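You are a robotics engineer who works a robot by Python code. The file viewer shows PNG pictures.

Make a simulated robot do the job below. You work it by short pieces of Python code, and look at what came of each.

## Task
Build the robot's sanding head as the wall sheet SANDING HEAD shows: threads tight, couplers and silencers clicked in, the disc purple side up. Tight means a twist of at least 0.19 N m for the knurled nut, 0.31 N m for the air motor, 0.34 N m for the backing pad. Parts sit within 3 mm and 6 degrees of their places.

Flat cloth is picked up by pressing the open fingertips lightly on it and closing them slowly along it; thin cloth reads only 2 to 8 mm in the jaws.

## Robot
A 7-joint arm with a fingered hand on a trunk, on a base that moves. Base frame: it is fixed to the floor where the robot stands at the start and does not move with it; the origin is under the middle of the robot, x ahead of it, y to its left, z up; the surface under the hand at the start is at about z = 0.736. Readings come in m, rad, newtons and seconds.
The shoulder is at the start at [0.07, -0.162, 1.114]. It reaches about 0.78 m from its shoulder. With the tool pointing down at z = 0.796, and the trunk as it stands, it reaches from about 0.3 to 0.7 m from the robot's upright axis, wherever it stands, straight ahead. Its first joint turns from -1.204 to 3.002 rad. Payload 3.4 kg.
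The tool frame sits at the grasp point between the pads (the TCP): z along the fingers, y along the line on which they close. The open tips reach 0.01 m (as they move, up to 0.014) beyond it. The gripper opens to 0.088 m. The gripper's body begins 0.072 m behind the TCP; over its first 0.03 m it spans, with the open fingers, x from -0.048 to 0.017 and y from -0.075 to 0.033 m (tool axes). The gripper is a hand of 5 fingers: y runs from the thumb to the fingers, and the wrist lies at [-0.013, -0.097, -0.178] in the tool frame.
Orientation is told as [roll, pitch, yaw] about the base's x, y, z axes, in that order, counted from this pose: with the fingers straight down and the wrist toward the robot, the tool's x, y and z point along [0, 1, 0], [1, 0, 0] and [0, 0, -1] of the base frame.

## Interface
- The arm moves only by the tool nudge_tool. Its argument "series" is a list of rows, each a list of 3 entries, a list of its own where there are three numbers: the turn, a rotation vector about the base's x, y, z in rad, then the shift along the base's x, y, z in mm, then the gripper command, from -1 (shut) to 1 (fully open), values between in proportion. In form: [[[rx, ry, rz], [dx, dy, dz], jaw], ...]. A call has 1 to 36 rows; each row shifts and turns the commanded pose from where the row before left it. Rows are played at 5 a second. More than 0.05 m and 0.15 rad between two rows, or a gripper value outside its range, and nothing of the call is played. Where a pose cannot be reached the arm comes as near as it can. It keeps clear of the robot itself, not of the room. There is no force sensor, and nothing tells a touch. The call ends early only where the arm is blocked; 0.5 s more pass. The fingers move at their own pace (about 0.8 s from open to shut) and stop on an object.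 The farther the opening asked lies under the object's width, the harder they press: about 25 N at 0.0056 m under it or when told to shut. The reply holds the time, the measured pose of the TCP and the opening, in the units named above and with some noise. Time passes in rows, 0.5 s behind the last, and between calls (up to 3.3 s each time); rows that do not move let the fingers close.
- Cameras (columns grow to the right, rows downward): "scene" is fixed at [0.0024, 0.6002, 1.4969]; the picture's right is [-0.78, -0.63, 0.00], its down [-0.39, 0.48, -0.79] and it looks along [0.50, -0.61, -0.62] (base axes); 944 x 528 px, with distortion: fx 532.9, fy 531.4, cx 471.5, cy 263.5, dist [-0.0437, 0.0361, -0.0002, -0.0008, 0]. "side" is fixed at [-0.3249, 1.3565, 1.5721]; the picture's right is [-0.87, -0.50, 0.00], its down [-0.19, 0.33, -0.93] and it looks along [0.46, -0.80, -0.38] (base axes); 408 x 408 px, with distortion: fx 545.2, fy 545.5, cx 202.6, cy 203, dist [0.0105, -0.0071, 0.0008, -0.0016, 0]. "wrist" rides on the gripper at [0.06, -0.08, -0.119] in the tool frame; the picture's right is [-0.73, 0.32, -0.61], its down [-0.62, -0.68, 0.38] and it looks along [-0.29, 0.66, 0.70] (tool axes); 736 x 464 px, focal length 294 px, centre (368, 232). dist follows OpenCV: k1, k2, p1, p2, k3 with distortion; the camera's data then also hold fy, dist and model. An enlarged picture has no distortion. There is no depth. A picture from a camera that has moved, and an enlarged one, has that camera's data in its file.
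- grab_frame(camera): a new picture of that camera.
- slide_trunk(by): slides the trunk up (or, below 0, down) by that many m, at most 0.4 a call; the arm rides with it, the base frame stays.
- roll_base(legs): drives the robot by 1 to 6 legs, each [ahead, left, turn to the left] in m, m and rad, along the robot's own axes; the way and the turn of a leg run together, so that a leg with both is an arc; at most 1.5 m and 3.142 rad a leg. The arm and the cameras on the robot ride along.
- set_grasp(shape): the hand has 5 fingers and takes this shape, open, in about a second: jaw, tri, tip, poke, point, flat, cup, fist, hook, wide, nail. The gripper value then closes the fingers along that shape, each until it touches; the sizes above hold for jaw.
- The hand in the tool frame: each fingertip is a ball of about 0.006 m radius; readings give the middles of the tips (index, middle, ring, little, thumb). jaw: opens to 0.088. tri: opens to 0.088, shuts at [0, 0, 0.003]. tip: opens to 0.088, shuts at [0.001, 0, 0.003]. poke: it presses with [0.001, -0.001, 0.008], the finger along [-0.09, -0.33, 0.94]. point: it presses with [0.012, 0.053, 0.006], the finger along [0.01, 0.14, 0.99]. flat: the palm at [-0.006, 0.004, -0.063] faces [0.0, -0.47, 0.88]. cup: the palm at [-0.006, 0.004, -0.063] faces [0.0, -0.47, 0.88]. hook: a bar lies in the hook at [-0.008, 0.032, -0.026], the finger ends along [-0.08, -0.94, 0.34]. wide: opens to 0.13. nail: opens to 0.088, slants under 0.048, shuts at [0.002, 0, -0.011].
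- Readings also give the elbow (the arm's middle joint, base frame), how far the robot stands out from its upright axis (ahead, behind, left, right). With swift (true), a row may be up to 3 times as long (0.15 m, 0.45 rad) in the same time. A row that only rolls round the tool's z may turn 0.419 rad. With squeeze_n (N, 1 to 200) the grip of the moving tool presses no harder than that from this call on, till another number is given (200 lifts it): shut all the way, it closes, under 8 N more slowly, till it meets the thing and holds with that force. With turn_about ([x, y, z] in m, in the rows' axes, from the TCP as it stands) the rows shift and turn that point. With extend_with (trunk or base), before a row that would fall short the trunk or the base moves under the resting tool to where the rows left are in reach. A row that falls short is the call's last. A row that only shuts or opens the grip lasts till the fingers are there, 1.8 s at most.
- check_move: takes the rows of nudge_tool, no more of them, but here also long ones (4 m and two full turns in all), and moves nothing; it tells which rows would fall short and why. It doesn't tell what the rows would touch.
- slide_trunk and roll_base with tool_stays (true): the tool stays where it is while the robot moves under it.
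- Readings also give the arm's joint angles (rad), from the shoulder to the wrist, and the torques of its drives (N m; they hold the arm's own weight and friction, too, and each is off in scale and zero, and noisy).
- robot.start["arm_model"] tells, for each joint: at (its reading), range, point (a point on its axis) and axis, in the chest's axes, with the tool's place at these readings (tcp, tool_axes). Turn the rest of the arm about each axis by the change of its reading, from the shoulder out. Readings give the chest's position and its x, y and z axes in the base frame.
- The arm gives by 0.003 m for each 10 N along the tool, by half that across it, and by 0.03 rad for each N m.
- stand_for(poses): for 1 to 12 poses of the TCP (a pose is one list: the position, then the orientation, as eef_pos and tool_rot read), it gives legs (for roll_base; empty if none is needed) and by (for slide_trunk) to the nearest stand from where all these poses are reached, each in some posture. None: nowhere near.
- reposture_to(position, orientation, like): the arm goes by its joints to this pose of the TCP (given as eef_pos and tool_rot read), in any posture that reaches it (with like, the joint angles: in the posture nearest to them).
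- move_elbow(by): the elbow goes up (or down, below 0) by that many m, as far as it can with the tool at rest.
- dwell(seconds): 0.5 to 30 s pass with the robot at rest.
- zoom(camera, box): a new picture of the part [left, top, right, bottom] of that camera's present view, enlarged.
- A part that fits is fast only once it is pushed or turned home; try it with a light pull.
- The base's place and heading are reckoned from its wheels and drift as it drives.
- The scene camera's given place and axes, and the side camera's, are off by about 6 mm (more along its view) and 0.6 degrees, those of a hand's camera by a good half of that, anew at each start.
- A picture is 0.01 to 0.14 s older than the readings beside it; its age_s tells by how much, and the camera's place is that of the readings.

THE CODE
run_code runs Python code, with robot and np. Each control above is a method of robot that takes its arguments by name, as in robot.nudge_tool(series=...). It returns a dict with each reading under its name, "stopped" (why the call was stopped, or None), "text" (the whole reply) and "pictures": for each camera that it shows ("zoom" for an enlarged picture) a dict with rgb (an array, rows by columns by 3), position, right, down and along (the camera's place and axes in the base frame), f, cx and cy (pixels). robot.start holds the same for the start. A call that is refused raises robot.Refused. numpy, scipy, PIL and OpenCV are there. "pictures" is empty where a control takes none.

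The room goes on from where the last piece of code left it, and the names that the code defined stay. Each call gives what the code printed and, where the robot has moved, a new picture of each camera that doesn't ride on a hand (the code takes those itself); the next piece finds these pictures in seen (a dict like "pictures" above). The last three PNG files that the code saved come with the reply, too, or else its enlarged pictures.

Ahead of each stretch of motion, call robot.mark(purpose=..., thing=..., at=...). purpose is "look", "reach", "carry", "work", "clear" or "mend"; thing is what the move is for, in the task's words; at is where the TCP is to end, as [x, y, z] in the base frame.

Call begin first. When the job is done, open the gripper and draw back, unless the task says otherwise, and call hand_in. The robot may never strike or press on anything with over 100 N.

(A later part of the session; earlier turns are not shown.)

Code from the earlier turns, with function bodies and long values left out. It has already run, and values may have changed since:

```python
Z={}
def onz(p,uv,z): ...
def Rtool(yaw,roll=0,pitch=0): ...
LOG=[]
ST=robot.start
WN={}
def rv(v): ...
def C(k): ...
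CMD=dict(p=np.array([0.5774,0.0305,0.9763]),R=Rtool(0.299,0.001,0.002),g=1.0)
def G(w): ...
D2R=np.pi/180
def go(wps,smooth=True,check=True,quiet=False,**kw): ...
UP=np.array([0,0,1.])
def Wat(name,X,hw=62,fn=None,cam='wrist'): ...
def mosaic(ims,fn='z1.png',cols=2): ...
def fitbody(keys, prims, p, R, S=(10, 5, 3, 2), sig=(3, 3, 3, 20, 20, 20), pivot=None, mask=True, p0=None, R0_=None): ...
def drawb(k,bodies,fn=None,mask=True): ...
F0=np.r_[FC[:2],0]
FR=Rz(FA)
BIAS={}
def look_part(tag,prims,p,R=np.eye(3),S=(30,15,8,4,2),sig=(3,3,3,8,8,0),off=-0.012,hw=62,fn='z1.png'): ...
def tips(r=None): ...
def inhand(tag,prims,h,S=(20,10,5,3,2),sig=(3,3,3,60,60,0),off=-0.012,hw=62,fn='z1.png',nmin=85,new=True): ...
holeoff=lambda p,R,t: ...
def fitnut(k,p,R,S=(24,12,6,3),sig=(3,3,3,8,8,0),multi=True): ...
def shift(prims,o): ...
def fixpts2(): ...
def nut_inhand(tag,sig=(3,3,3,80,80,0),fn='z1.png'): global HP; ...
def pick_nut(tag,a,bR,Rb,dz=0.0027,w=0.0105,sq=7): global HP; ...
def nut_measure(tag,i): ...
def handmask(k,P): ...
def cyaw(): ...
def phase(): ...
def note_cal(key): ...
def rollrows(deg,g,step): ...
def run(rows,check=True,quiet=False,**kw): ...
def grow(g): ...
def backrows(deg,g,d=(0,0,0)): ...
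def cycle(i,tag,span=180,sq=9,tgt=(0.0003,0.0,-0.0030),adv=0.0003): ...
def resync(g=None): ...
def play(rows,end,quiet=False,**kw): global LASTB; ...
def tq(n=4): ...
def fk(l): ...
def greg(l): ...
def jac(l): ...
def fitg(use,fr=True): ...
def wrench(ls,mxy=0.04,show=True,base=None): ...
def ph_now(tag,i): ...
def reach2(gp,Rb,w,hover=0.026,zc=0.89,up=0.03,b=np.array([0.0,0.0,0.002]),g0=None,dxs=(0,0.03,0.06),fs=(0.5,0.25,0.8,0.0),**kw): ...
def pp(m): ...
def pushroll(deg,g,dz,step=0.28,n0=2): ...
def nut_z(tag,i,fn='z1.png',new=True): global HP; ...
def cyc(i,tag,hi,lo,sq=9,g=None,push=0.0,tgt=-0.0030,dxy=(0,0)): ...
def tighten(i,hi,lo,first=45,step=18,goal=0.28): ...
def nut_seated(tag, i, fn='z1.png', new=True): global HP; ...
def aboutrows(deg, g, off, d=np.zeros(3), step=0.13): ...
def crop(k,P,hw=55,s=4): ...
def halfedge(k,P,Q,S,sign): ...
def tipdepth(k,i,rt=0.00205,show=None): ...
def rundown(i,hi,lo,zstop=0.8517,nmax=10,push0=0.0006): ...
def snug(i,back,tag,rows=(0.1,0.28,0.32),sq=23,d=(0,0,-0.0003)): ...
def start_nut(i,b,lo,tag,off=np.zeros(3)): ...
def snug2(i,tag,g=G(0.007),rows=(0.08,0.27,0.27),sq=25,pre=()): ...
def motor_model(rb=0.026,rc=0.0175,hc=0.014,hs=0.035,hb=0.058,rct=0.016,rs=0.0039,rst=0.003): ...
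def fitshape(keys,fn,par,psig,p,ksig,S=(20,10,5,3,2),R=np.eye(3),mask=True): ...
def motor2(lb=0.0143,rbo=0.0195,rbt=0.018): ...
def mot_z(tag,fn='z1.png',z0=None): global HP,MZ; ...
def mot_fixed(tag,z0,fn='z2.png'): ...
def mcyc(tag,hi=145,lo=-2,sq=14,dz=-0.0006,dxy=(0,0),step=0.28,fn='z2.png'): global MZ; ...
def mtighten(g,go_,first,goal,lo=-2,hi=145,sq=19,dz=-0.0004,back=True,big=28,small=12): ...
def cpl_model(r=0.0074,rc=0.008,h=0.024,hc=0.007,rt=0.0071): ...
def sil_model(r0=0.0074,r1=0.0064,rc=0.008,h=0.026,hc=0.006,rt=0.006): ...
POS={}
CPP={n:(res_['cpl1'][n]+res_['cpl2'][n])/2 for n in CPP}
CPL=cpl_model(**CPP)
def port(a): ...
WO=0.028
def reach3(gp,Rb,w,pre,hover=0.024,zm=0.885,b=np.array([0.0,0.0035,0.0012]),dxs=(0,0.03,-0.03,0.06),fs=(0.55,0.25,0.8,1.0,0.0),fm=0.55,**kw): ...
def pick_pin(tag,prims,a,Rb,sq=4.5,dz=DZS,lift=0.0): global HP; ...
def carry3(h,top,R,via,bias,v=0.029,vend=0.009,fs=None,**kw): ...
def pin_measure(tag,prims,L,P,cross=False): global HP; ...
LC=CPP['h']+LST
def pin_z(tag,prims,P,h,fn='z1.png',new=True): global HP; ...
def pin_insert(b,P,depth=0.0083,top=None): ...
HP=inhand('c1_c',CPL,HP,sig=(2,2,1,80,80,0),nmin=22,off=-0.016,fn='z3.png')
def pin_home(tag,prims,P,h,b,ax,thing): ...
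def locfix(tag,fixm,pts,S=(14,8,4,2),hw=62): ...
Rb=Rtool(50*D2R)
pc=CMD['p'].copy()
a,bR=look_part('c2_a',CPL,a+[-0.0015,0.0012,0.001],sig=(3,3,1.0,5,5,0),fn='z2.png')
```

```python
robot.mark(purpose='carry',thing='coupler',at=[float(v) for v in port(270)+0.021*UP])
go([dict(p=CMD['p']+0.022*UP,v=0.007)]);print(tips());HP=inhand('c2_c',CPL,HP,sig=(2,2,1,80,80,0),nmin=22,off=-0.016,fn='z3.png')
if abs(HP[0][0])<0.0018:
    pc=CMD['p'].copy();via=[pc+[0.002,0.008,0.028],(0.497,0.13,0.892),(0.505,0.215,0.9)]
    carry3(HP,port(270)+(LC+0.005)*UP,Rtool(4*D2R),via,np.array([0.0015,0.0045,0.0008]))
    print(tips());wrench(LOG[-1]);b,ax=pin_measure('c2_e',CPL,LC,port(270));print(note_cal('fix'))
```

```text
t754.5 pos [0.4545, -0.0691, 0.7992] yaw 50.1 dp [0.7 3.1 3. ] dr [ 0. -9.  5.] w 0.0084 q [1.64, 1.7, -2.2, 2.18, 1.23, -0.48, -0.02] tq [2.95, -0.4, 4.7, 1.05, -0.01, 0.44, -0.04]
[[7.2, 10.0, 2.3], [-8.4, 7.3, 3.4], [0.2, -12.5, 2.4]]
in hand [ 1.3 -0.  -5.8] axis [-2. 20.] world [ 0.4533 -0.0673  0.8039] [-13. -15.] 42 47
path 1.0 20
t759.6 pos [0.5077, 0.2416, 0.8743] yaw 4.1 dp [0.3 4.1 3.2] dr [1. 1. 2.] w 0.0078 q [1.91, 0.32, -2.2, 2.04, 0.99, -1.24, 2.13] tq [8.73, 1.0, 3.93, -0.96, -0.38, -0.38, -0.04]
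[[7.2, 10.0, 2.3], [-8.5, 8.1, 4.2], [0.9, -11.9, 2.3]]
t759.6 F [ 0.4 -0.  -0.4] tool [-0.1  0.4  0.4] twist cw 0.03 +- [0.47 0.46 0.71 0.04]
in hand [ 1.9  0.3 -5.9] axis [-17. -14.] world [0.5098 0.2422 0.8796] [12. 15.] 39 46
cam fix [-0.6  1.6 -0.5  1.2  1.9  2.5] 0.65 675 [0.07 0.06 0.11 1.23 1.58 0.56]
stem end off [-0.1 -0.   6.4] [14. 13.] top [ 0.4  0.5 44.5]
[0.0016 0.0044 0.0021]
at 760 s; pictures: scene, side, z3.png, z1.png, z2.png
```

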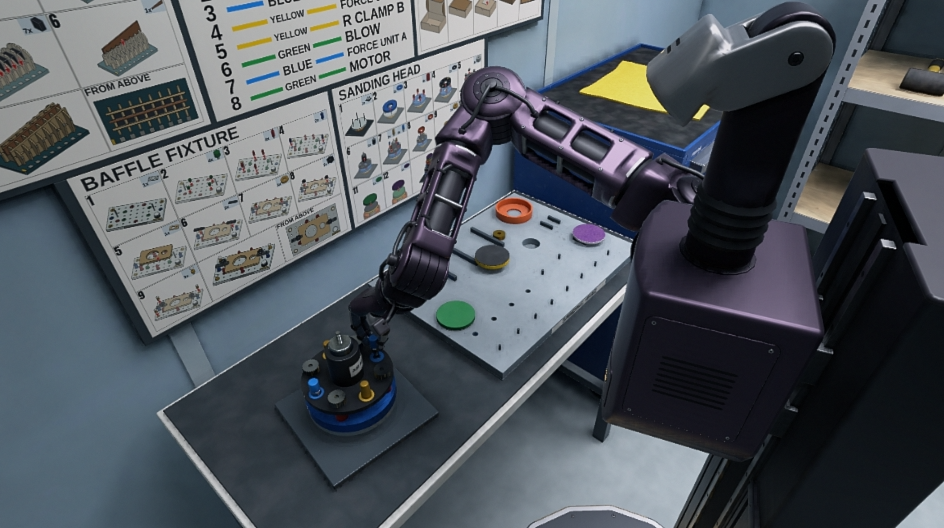

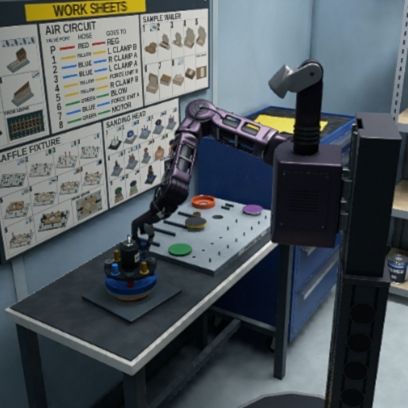

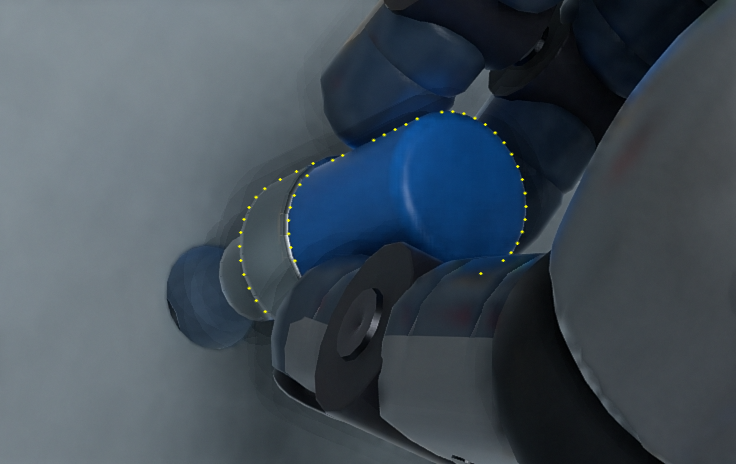

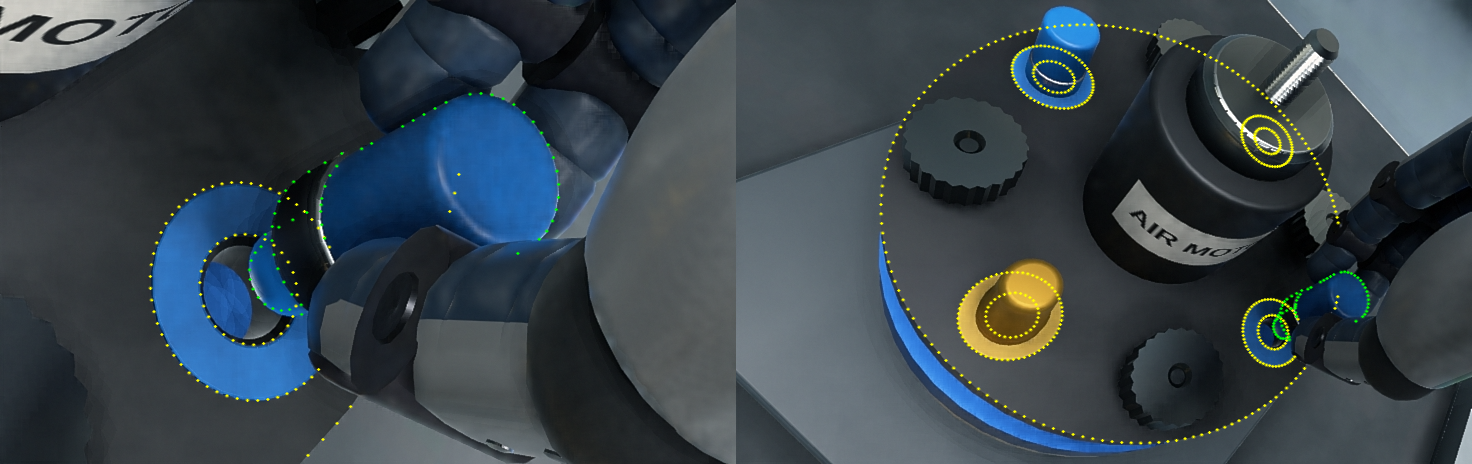

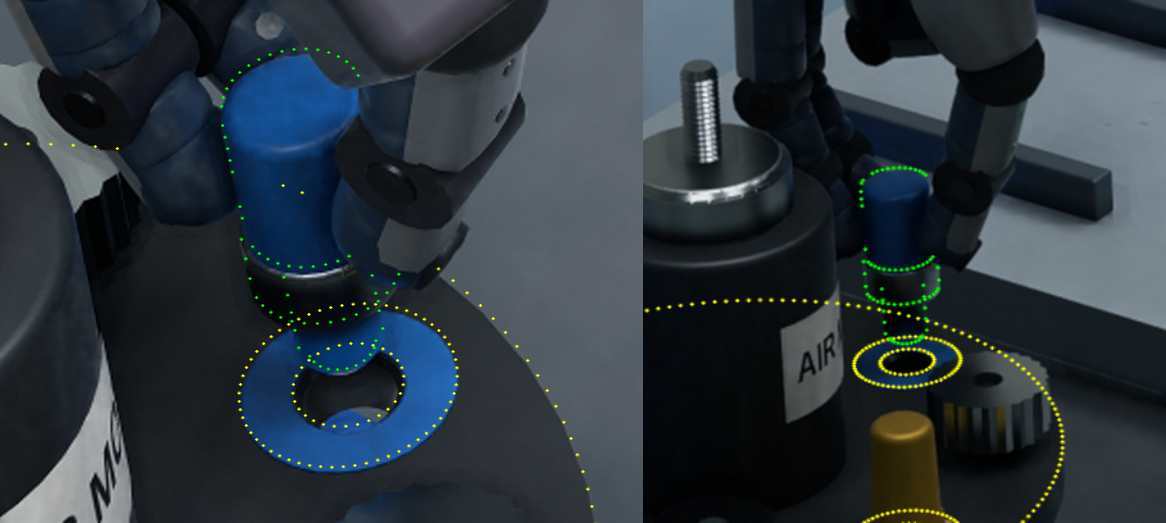

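```python
import inspect
pin_home('c2_',CPL,port(270),CPP['h'],b,ax,'coupler')
```

```text
t760.9 pos [0.5072, 0.2402, 0.8588] yaw 4.2 dp [-0.2  2.9  2.4] dr [-1. -1.  3.] w 0.0069 q [1.87, 0.31, -2.22, 2.03, 0.94, -1.24, 2.15] tq [8.92, 0.8, 4.14, -0.61, -0.29, -0.27, -0.04]
t760.9 F [-0.6  0.   0.2] tool [ 0.1 -0.6 -0.2] twist cw 0.03 +- [0.47 0.46 0.72 0.04]
cam fix [ 1.7  0.1  0.3  2.7 -0.   5.8] 0.63 655 [0.05 0.04 0.12 1.1  1.24 0.54]
gap 3.02 top xy [ 0.7 -1. ] [ 29. -33.] hand [ 1.3  0.8 -5.7] [48, 49] [[7.2, 10.0, 2.3], [-8.2, 6.6, 3.9], [-0.3, -11.2, 1.6]]
t761.8 pos [0.5061, 0.2426, 0.8553] yaw 4.1 dp [-0.6  4.8  5.7] dr [-1. -3.  2.] w 0.0074 q [1.86, 0.3, -2.22, 2.02, 0.93, -1.24, 2.16] tq [7.25, -0.03, 2.89, 0.27, 0.16, 0.43, -0.07]
t761.8 F [-1.5  1.1 -5.7] tool [ 1.3 -1.4  5.7] twist cw -0.00 +- [0.47 0.46 0.72 0.04]
cam fix [ 1.   0.3 -0.   2.6 -4.2  4.2] 0.63 627 [0.05 0.04 0.12 1.09 1.23 0.56]
gap 0.18 top xy [-0.5  0.1] [-15.   6.] hand [ 1.8 -0.1 -6.9] [44, 46] [[7.2, 7.8, 2.8], [-7.8, 7.1, 3.1], [-0.2, -9.8, 2.4]]
t762.6 pos [0.5068, 0.2421, 0.8552] yaw 4.0 dp [ 0.1  4.3 -0.6] dr [-1.  2.  0.] w 0.0065 q [1.86, 0.31, -2.21, 2.02, 0.94, -1.24, 2.15] tq [10.66, 0.85, 5.78, -1.53, -0.64, -0.27, -0.02]
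t762.6 F [-0.7  1.   4.7] tool [ 1.  -0.6 -4.7] twist cw 0.01 +- [0.47 0.46 0.72 0.04]
cam fix [ 1.8  1.  -0.7  3.5  2.8  5.9] 0.65 623 [0.05 0.04 0.12 1.14 1.27 0.55]
gap 0.16 top xy [-0.5  0.2] [-16.  10.] hand [ 2.1 -0.4 -6. ] [42, 46] [[7.2, 8.5, 2.9], [-7.9, 7.1, 3.0], [0.5, -9.9, 3.0]]
at 763 s; pictures: scene, side, z3.png, z2.png, z1.png
```

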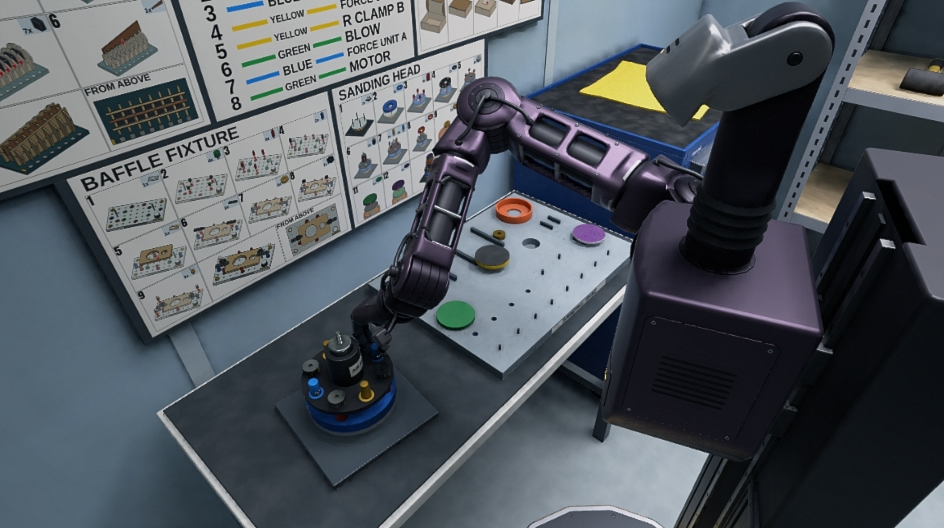

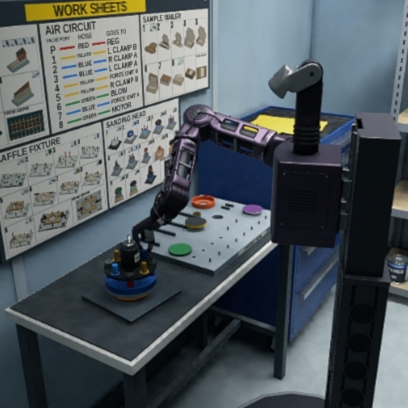

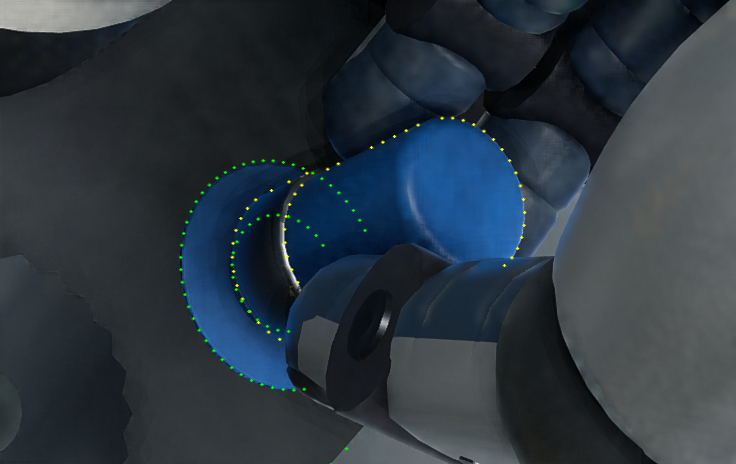

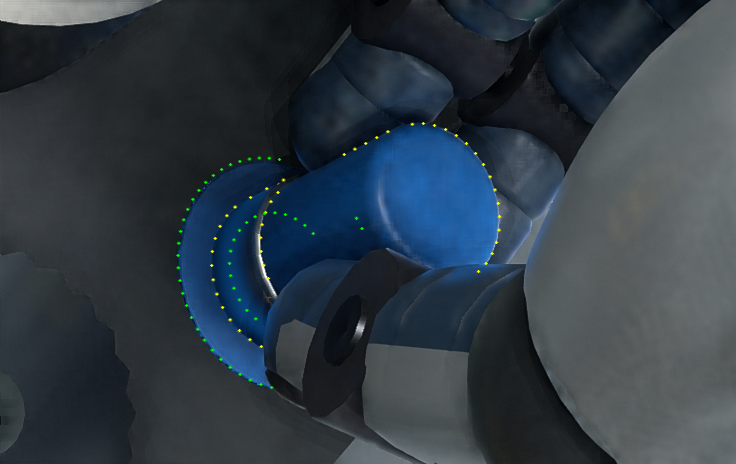

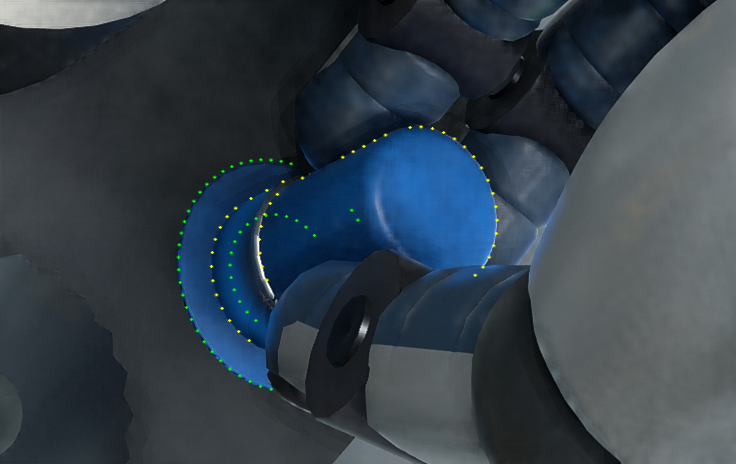

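```python
Wat('gd_s',np.array([0.646,-0.345,0.765]),30,'z1.png',cam='scene')
Wat('gd_d',np.array([0.646,-0.345,0.765]),30,'z2.png',cam='side')
Wat('tr_s',np.array([0.58,-0.25,0.765]),80,'z3.png',cam='scene')
```

```text
at 763 s; pictures: z1.png, z2.png, z3.png
```

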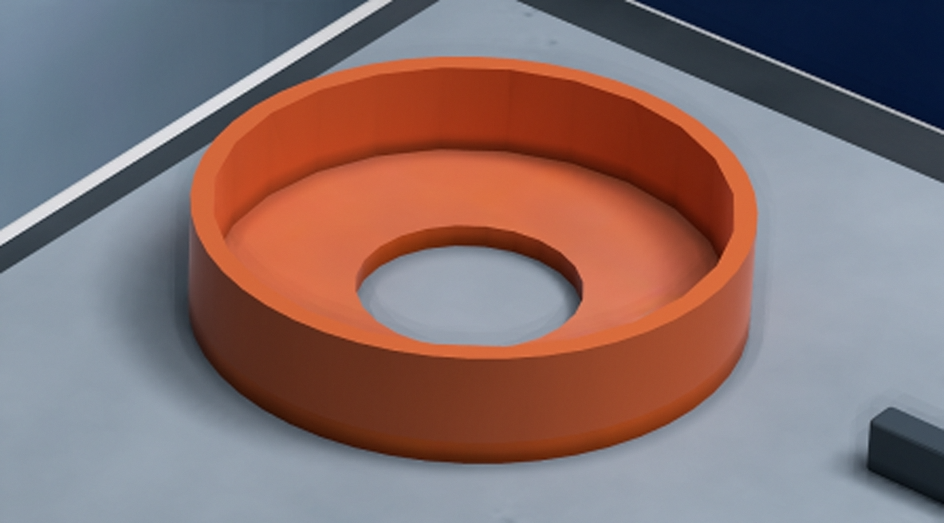

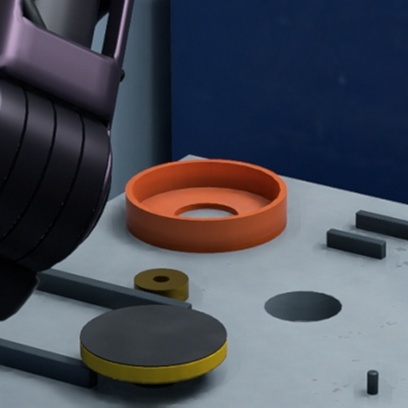

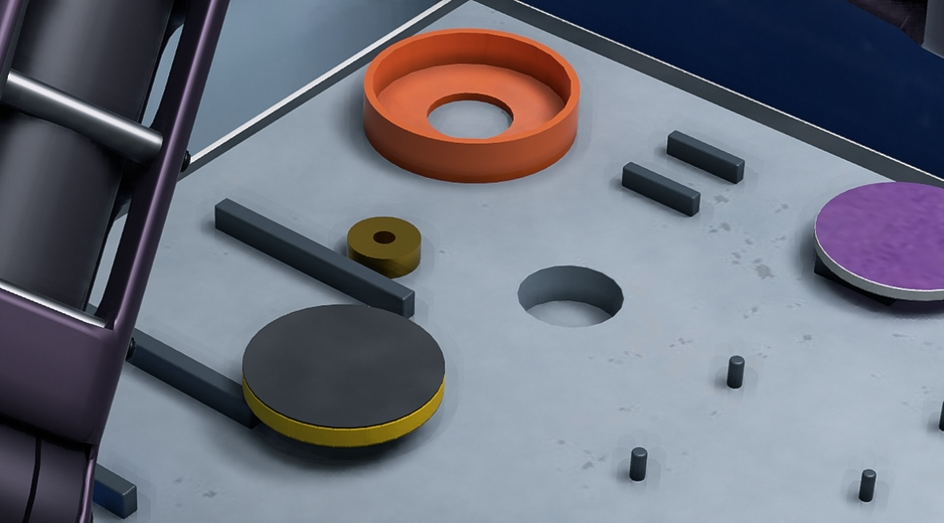

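```python
print([k for k in Z.keys() if any(s in k for s in ('sheet','sh','guard','pad','wash','disc','green','grn'))])
mosaic([Z[k]['rgb'] for k in ('s1','s2','s3','w1')],'z1.png')
```

```text
['u_wash', 'u_sheet', 'u_pad', 'disc_a', 'guard_a', 'wash_b', 'guard_b', 'pad_b', 'sheet_b', 'sheet_c', 'wash_c', 'guard_c', 'sheet_d', 'sheet_e', 'sheet_f', 'pad_c']
at 763 s; pictures: z1.png
```

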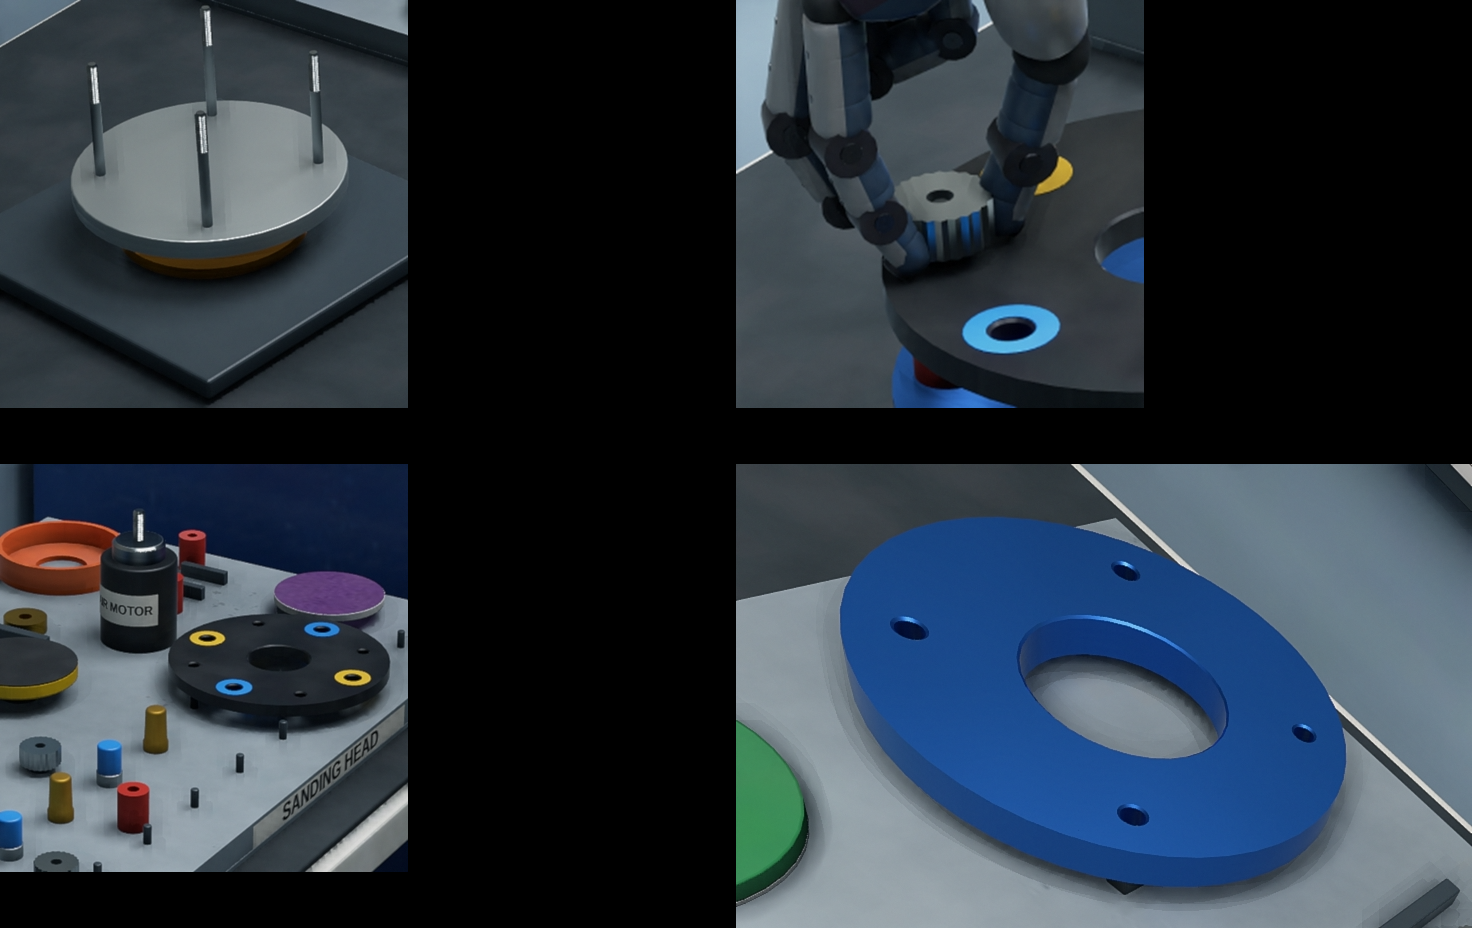

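```python
mosaic([Z[k]['rgb'] for k in ('sheet_b','sheet_c','sheet_d','sheet_e','sheet_f','u_sheet')],'z1.png')
mosaic([Z[k]['rgb'] for k in ('guard_a','guard_b','guard_c','wash_b','wash_c','u_wash')],'z2.png')
mosaic([Z[k]['rgb'] for k in ('pad_b','pad_c','u_pad','disc_a')],'z3.png')
```

```text
at 763 s; pictures: z1.png, z2.png, z3.png
```

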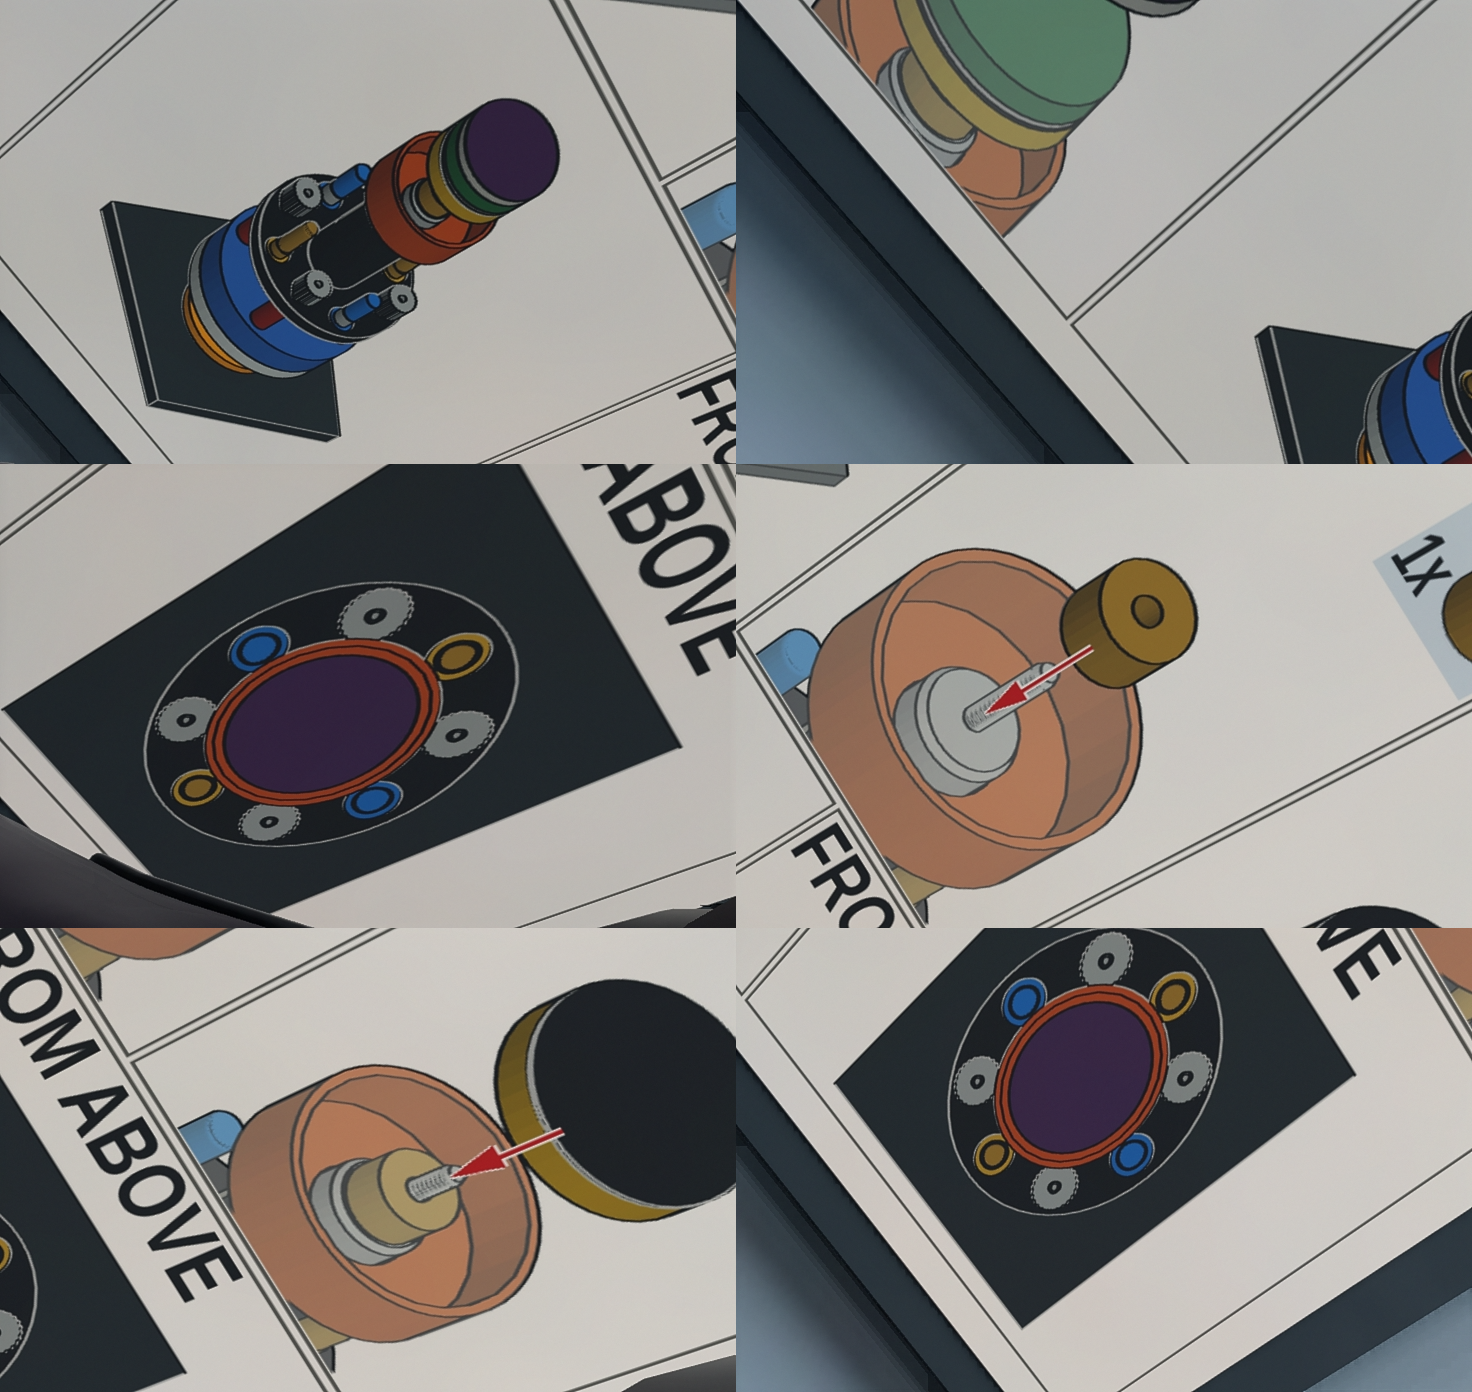

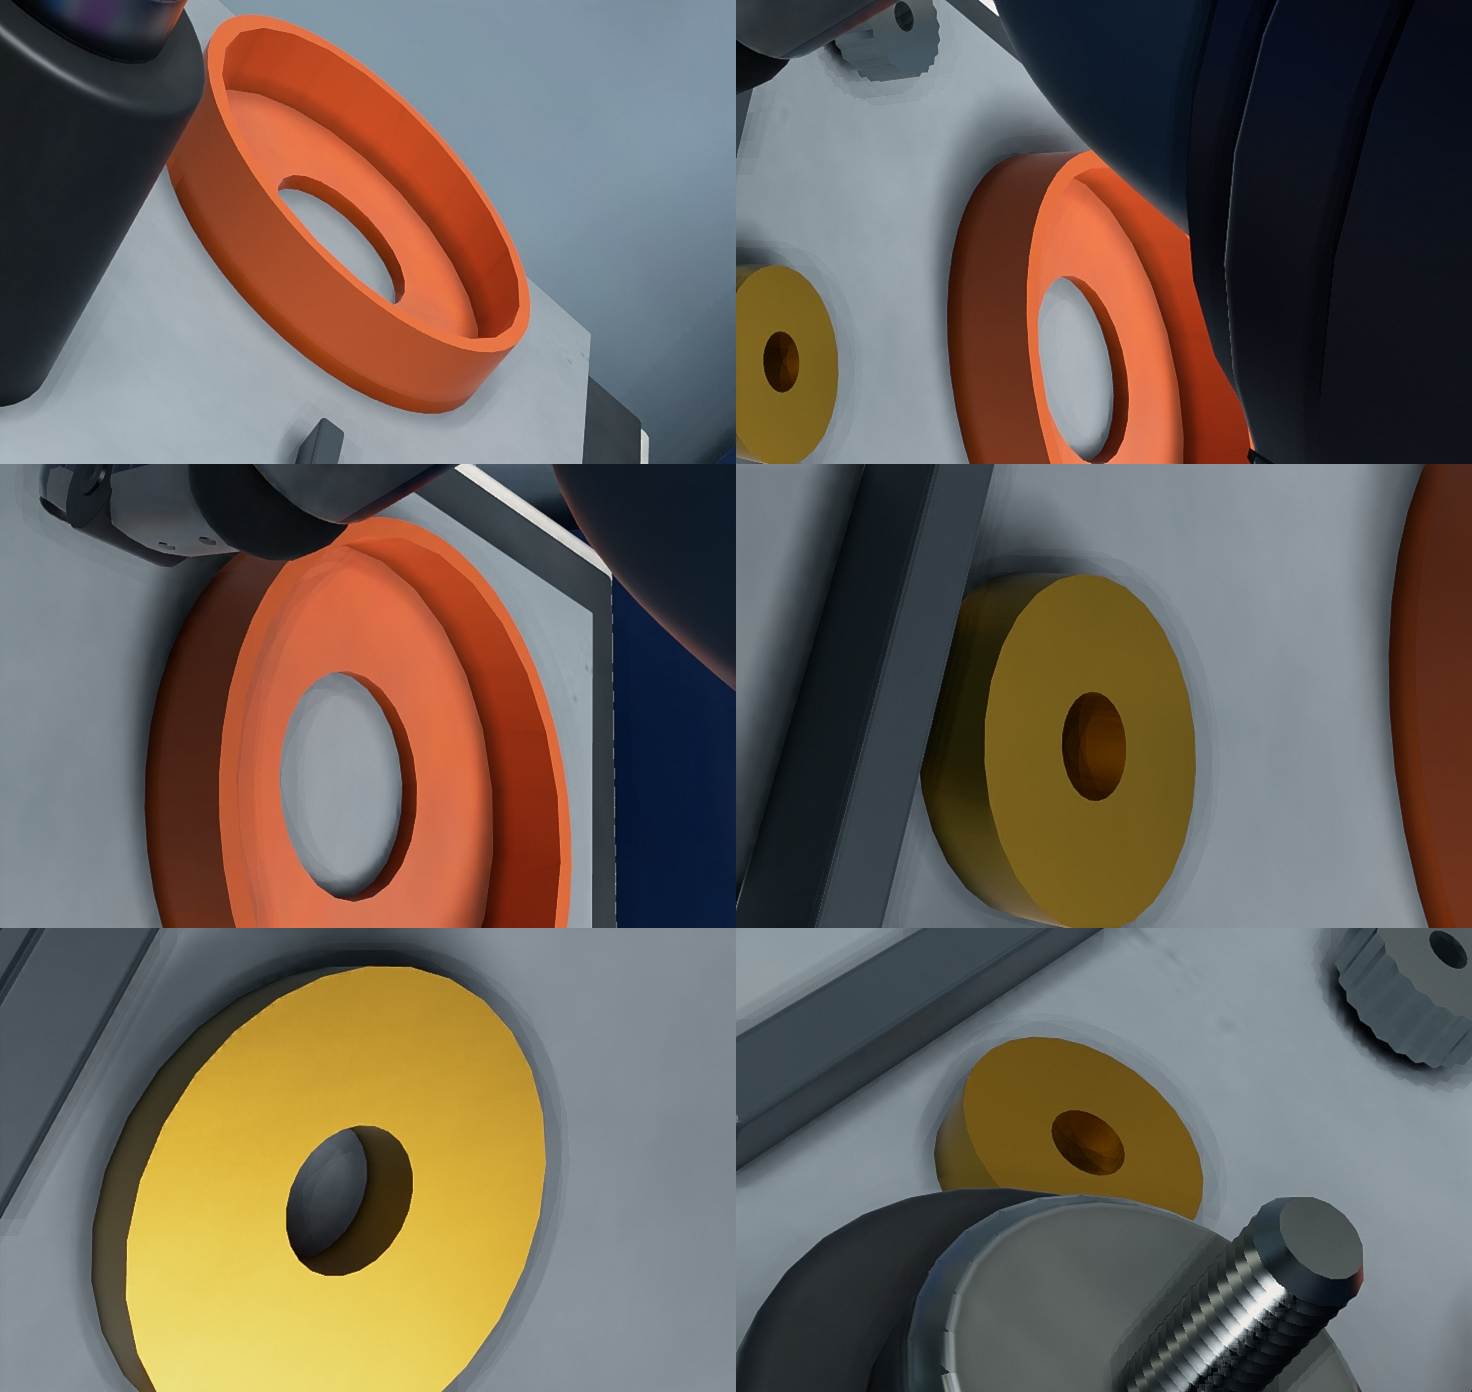

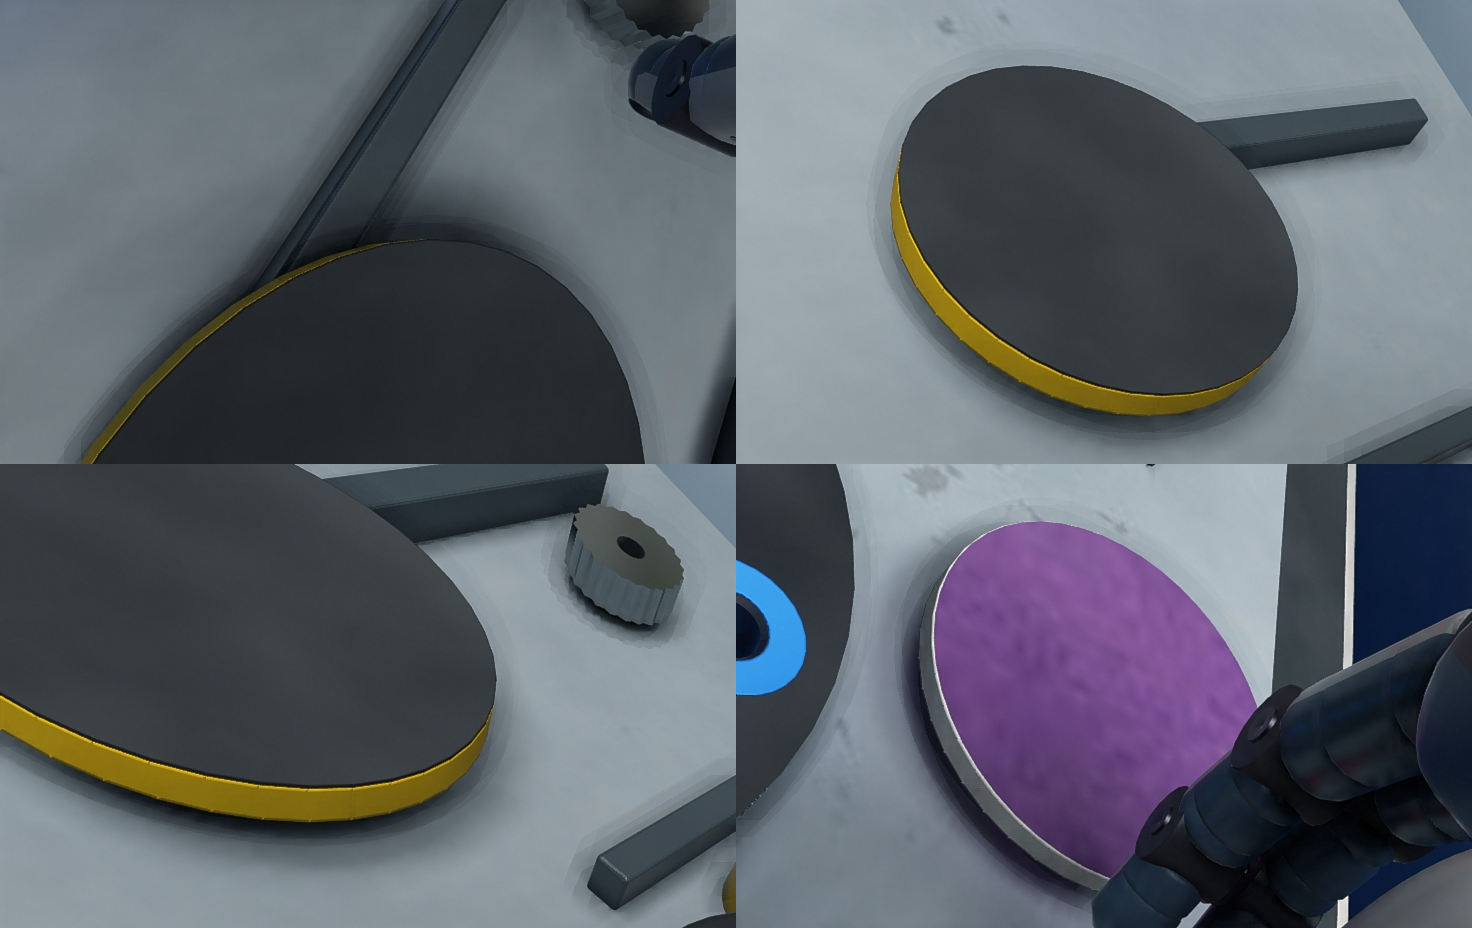

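```python
def guardm(ro,ri,H,tf,rh):
    A=np.arange(0,360,5.)
    return [('c',(0,0,H),ro,A),('c',(0,0,H),ri,A),('n',(0,0,0),ro,np.arange(-75,76,5.)),('n',(0,0,tf),rh,np.arange(60,301,8.)),('n',(0,0,0),rh,np.arange(130,231,8.)),('s',(0,0),ro,0.003,H-0.003,6)]
for ks in (['gd_s','gd_d'],['guard_a','guard_c','gd_s','gd_d']):
    GP,gfit=fitshape(ks,guardm,dict(ro=0.0465,ri=0.043,H=0.020,tf=0.004,rh=0.0185),dict(ro=2,ri=2,H=3,tf=2,rh=2),np.array([0.646,-0.345,0.7549]),[1.5]*len(ks),S=(24,14,8,4,2))
    print([np.round(f[1],4) for f in gfit])
mosaic([drawb(k,[(f[0],f[1],np.eye(3))]) for k,f in zip(ks,gfit)],'z1.png')
```

```text
{'ro': np.float64(46.2), 'ri': np.float64(46.2), 'H': np.float64(19.96), 'tf': np.float64(3.87), 'rh': np.float64(18.66)} p [ 0.6466 -0.3465  0.7552] off [ 0.2 -0.4  0.1 -0.1  0.2 -0.1] q 0.96
[array([ 0.6468, -0.3469,  0.7554]), array([ 0.6465, -0.3463,  0.7552])]
{'ro': np.float64(46.19), 'ri': np.float64(46.18), 'H': np.float64(19.97), 'tf': np.float64(0.01), 'rh': np.float64(18.67)} p [ 0.6468 -0.3466  0.7555] off [ 1.7 -0.8  0.4 -1.2  0.4  0.1 -0.1 -0.1 -0.1 -0.3  0.4 -0.3] q 0.97
[array([ 0.6485, -0.3474,  0.7559]), array([ 0.6456, -0.3462,  0.7556]), array([ 0.6467, -0.3468,  0.7554]), array([ 0.6465, -0.3463,  0.7552])]
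at 763 s; pictures: z1.png
```

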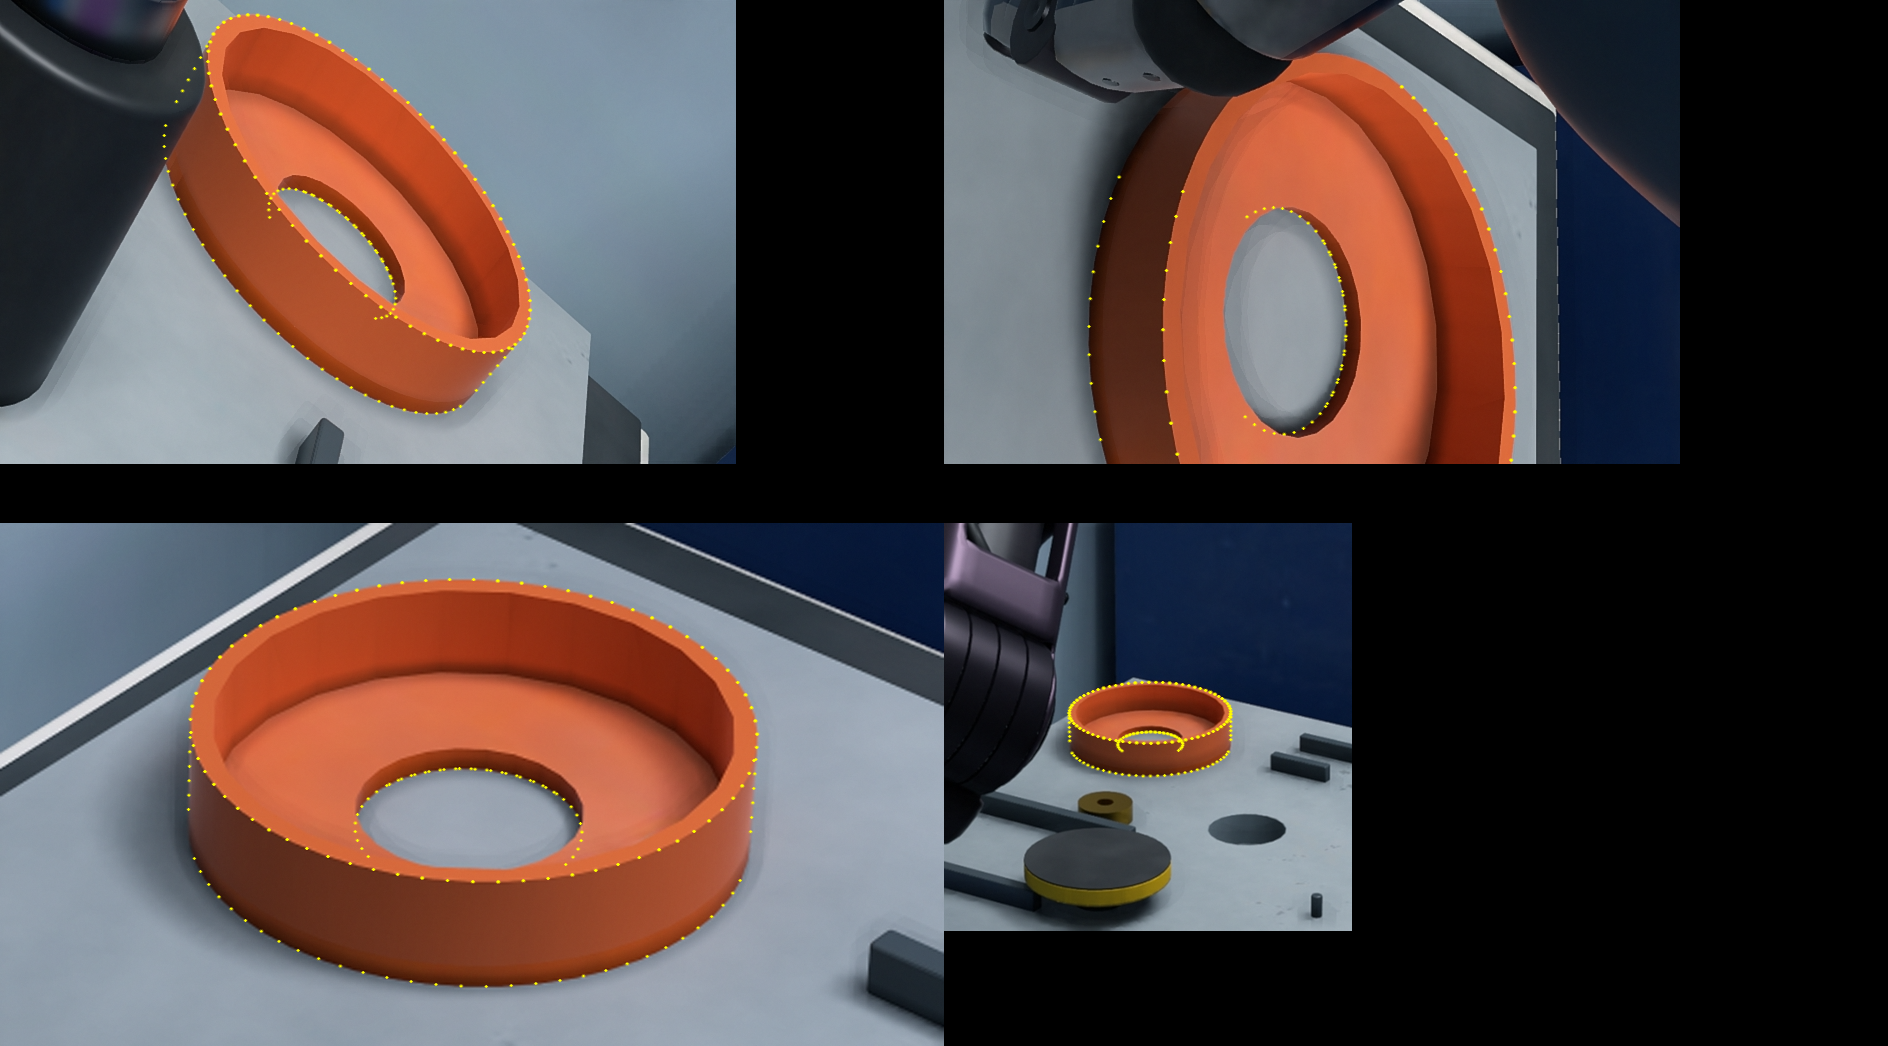

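```python
print(max(l['width'] for l in LOG), ST.keys())
for i,l in enumerate(LOG[:26]): print(i,round(l['clock'],1),l['eef_pos'],l['width'],np.round(np.array(l['fingertips'])*1000).astype(int).tolist(),l.get('hand shape',l.get('grasp')))
c=C('tr_s')
for nm,uv,z in (('restA far',(630,163),0.7649),('restA near',(693,196),0.7649),('restB far',(675,133),0.7649),('restB near',(738,164),0.7649),('rail far',(223,203),0.7649),('rail near',(408,296),0.7649),('wash',(384,238),0.7649),('pad',(344,366),0.779)):
    print(nm,np.round(onz(c,np.array(uv,float),z),4))
print(BIAS)
```

```text
0.0878 dict_keys(['stopped', 'text', 'clock', 'eef_pos', 'tool_rot', 'width', 'shape', 'fingertips', 'joint angles', 'joint torques', 'elbow', "joints allow a turn about the tool's z of", 'trunk travel left (down, up)', 'robot x, y, heading', 'stands out', 'chest position', 'chest axes', 'pictures'])
0 1.8 [0.5775, 0.0307, 0.9766] 0.0878 [[5, 49, 2], [-10, 50, 3], [-24, 50, 0], [-36, 48, -17], [0, -50, 0]] None
1 2.7 [0.5773, 0.0304, 0.976] 0.0865 [[7, 49, 2], [-7, 50, 3], [-20, -5, -42], [-30, -8, -48], [0, -50, 0]] None
2 5.3 [0.6153, -0.0533, 0.8228] 0.0646 [[6, 37, 4], [-7, 37, 3], [-22, -7, -46], [-31, -7, -52], [0, -37, 3]] None
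3 6.3 [0.614, -0.0523, 0.7783] 0.0646 [[6, 37, 4], [-7, 37, 3], [-22, -7, -46], [-31, -7, -52], [0, -37, 3]] None
4 8.4 [0.6144, -0.0519, 0.7793] 0.0334 [[7, 23, 3], [-7, 23, 3], [-21, -6, -50], [-30, -7, -55], [0, -25, 2]] None
5 9.7 [0.6147, -0.0521, 0.8239] 0.0317 [[7, 23, 3], [-7, 23, 4], [-21, -4, -55], [-31, -5, -59], [0, -26, 2]] None
6 13.4 [0.482, 0.2634, 0.8824] 0.031 [[5, 23, 4], [-7, 23, 4], [-21, -4, -55], [-31, -5, -59], [0, -26, 2]] None
7 14.6 [0.4854, 0.2604, 0.8663] 0.0304 [[8, 22, 4], [-6, 23, 4], [-21, -4, -55], [-31, -5, -59], [0, -26, 2]] None
8 15.1 [0.4853, 0.2603, 0.8663] 0.0304 [[7, 22, 4], [-8, 23, 4], [-21, -4, -55], [-31, -5, -59], [0, -27, 2]] None
9 15.6 [0.4853, 0.2603, 0.8664] 0.0304 [[7, 22, 4], [-8, 23, 4], [-21, -4, -55], [-31, -5, -59], [0, -27, 2]] None
10 16.1 [0.4853, 0.2603, 0.8664] 0.0304 [[7, 22, 4], [-8, 23, 4], [-21, -4, -55], [-31, -5, -59], [0, -27, 2]] None
11 17.9 [0.4832, 0.2583, 0.8563] 0.0308 [[7, 22, 4], [-8, 22, 3], [-21, -4, -55], [-31, -5, -59], [0, -26, 3]] None
12 19.9 [0.4834, 0.2579, 0.8577] 0.0305 [[7, 22, 4], [-8, 23, 3], [-21, -4, -55], [-31, -5, -59], [0, -26, 2]] None
13 21.7 [0.4834, 0.2591, 0.826] 0.0305 [[7, 22, 4], [-8, 23, 3], [-21, -4, -55], [-31, -5, -59], [0, -26, 2]] None
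14 23.0 [0.4824, 0.26, 0.7973] 0.0305 [[6, 22, 5], [-8, 23, 3], [-21, -4, -55], [-31, -5, -59], [-1, -26, 2]] None
15 24.3 [0.4813, 0.2588, 0.7955] 0.0587 [[8, 35, 4], [-7, 36, 3], [-21, -5, -48], [-30, -8, -53], [0, -36, 1]] None
16 28.1 [0.4162, -0.0214, 0.8067] 0.0383 [[7, 26, 3], [-7, 26, 3], [-21, -5, -48], [-31, -6, -52], [0, -27, 3]] None
17 29.2 [0.4161, -0.023, 0.7731] 0.0383 [[7, 26, 3], [-7, 26, 3], [-21, -5, -48], [-31, -6, -52], [0, -27, 3]] None
18 30.7 [0.4161, -0.0233, 0.7729] 0.0118 [[8, 12, 4], [-7, 12, 4], [-22, -6, -48], [-30, -6, -52], [0, -11, 2]] None
19 34.0 [0.4726, 0.2633, 0.8714] 0.0001 [[8, 3, 4], [-8, 0, 3], [-21, -7, -51], [-30, -8, -56], [2, 1, 1]] None
20 36.1 [0.5087, 0.0628, 0.8075] 0.041 [[7, 27, 3], [-7, 28, 3], [-21, -6, -46], [-30, -7, -51], [0, -29, 2]] None
21 37.2 [0.5094, 0.0659, 0.7768] 0.0414 [[7, 27, 3], [-7, 28, 3], [-21, -6, -46], [-30, -7, -51], [-1, -27, 2]] None
22 39.5 [0.5078, 0.0655, 0.7765] 0.0068 [[7, 1, 4], [-8, 2, 3], [-21, -7, -50], [-30, -6, -56], [-2, -24, 4]] None
23 40.6 [0.5097, 0.0644, 0.7924] 0.0054 [[7, 1, 4], [-8, 2, 3], [-21, -5, -52], [-31, -6, -56], [-1, -26, 3]] None
24 41.6 [0.5096, 0.0645, 0.792] 0.0053 [[7, 1, 4], [-8, 2, 3], [-21, -5, -52], [-31, -6, -56], [-1, -26, 3]] None
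25 46.7 [0.4796, 0.2594, 0.8726] 0.0051 [[7, 1, 4], [-7, 2, 3], [-21, -5, -52], [-31, -6, -56], [-1, -24, 3]] None
restA far [ 0.5681 -0.3508  0.7649]
restA near [ 0.5342 -0.346   0.7649]
restB far [ 0.5655 -0.3819  0.7649]
restB near [ 0.5321 -0.3778  0.7649]
rail far [ 0.6841 -0.2229  0.7649]
rail near [ 0.5856 -0.217   0.7649]
wash [ 0.6168 -0.2434  0.7649]
pad [ 0.5672 -0.15    0.779 ]
{'fix': array([0.002 , 0.0045, 0.    ])}
at 763 s; pictures: none, as the robot has not moved
```

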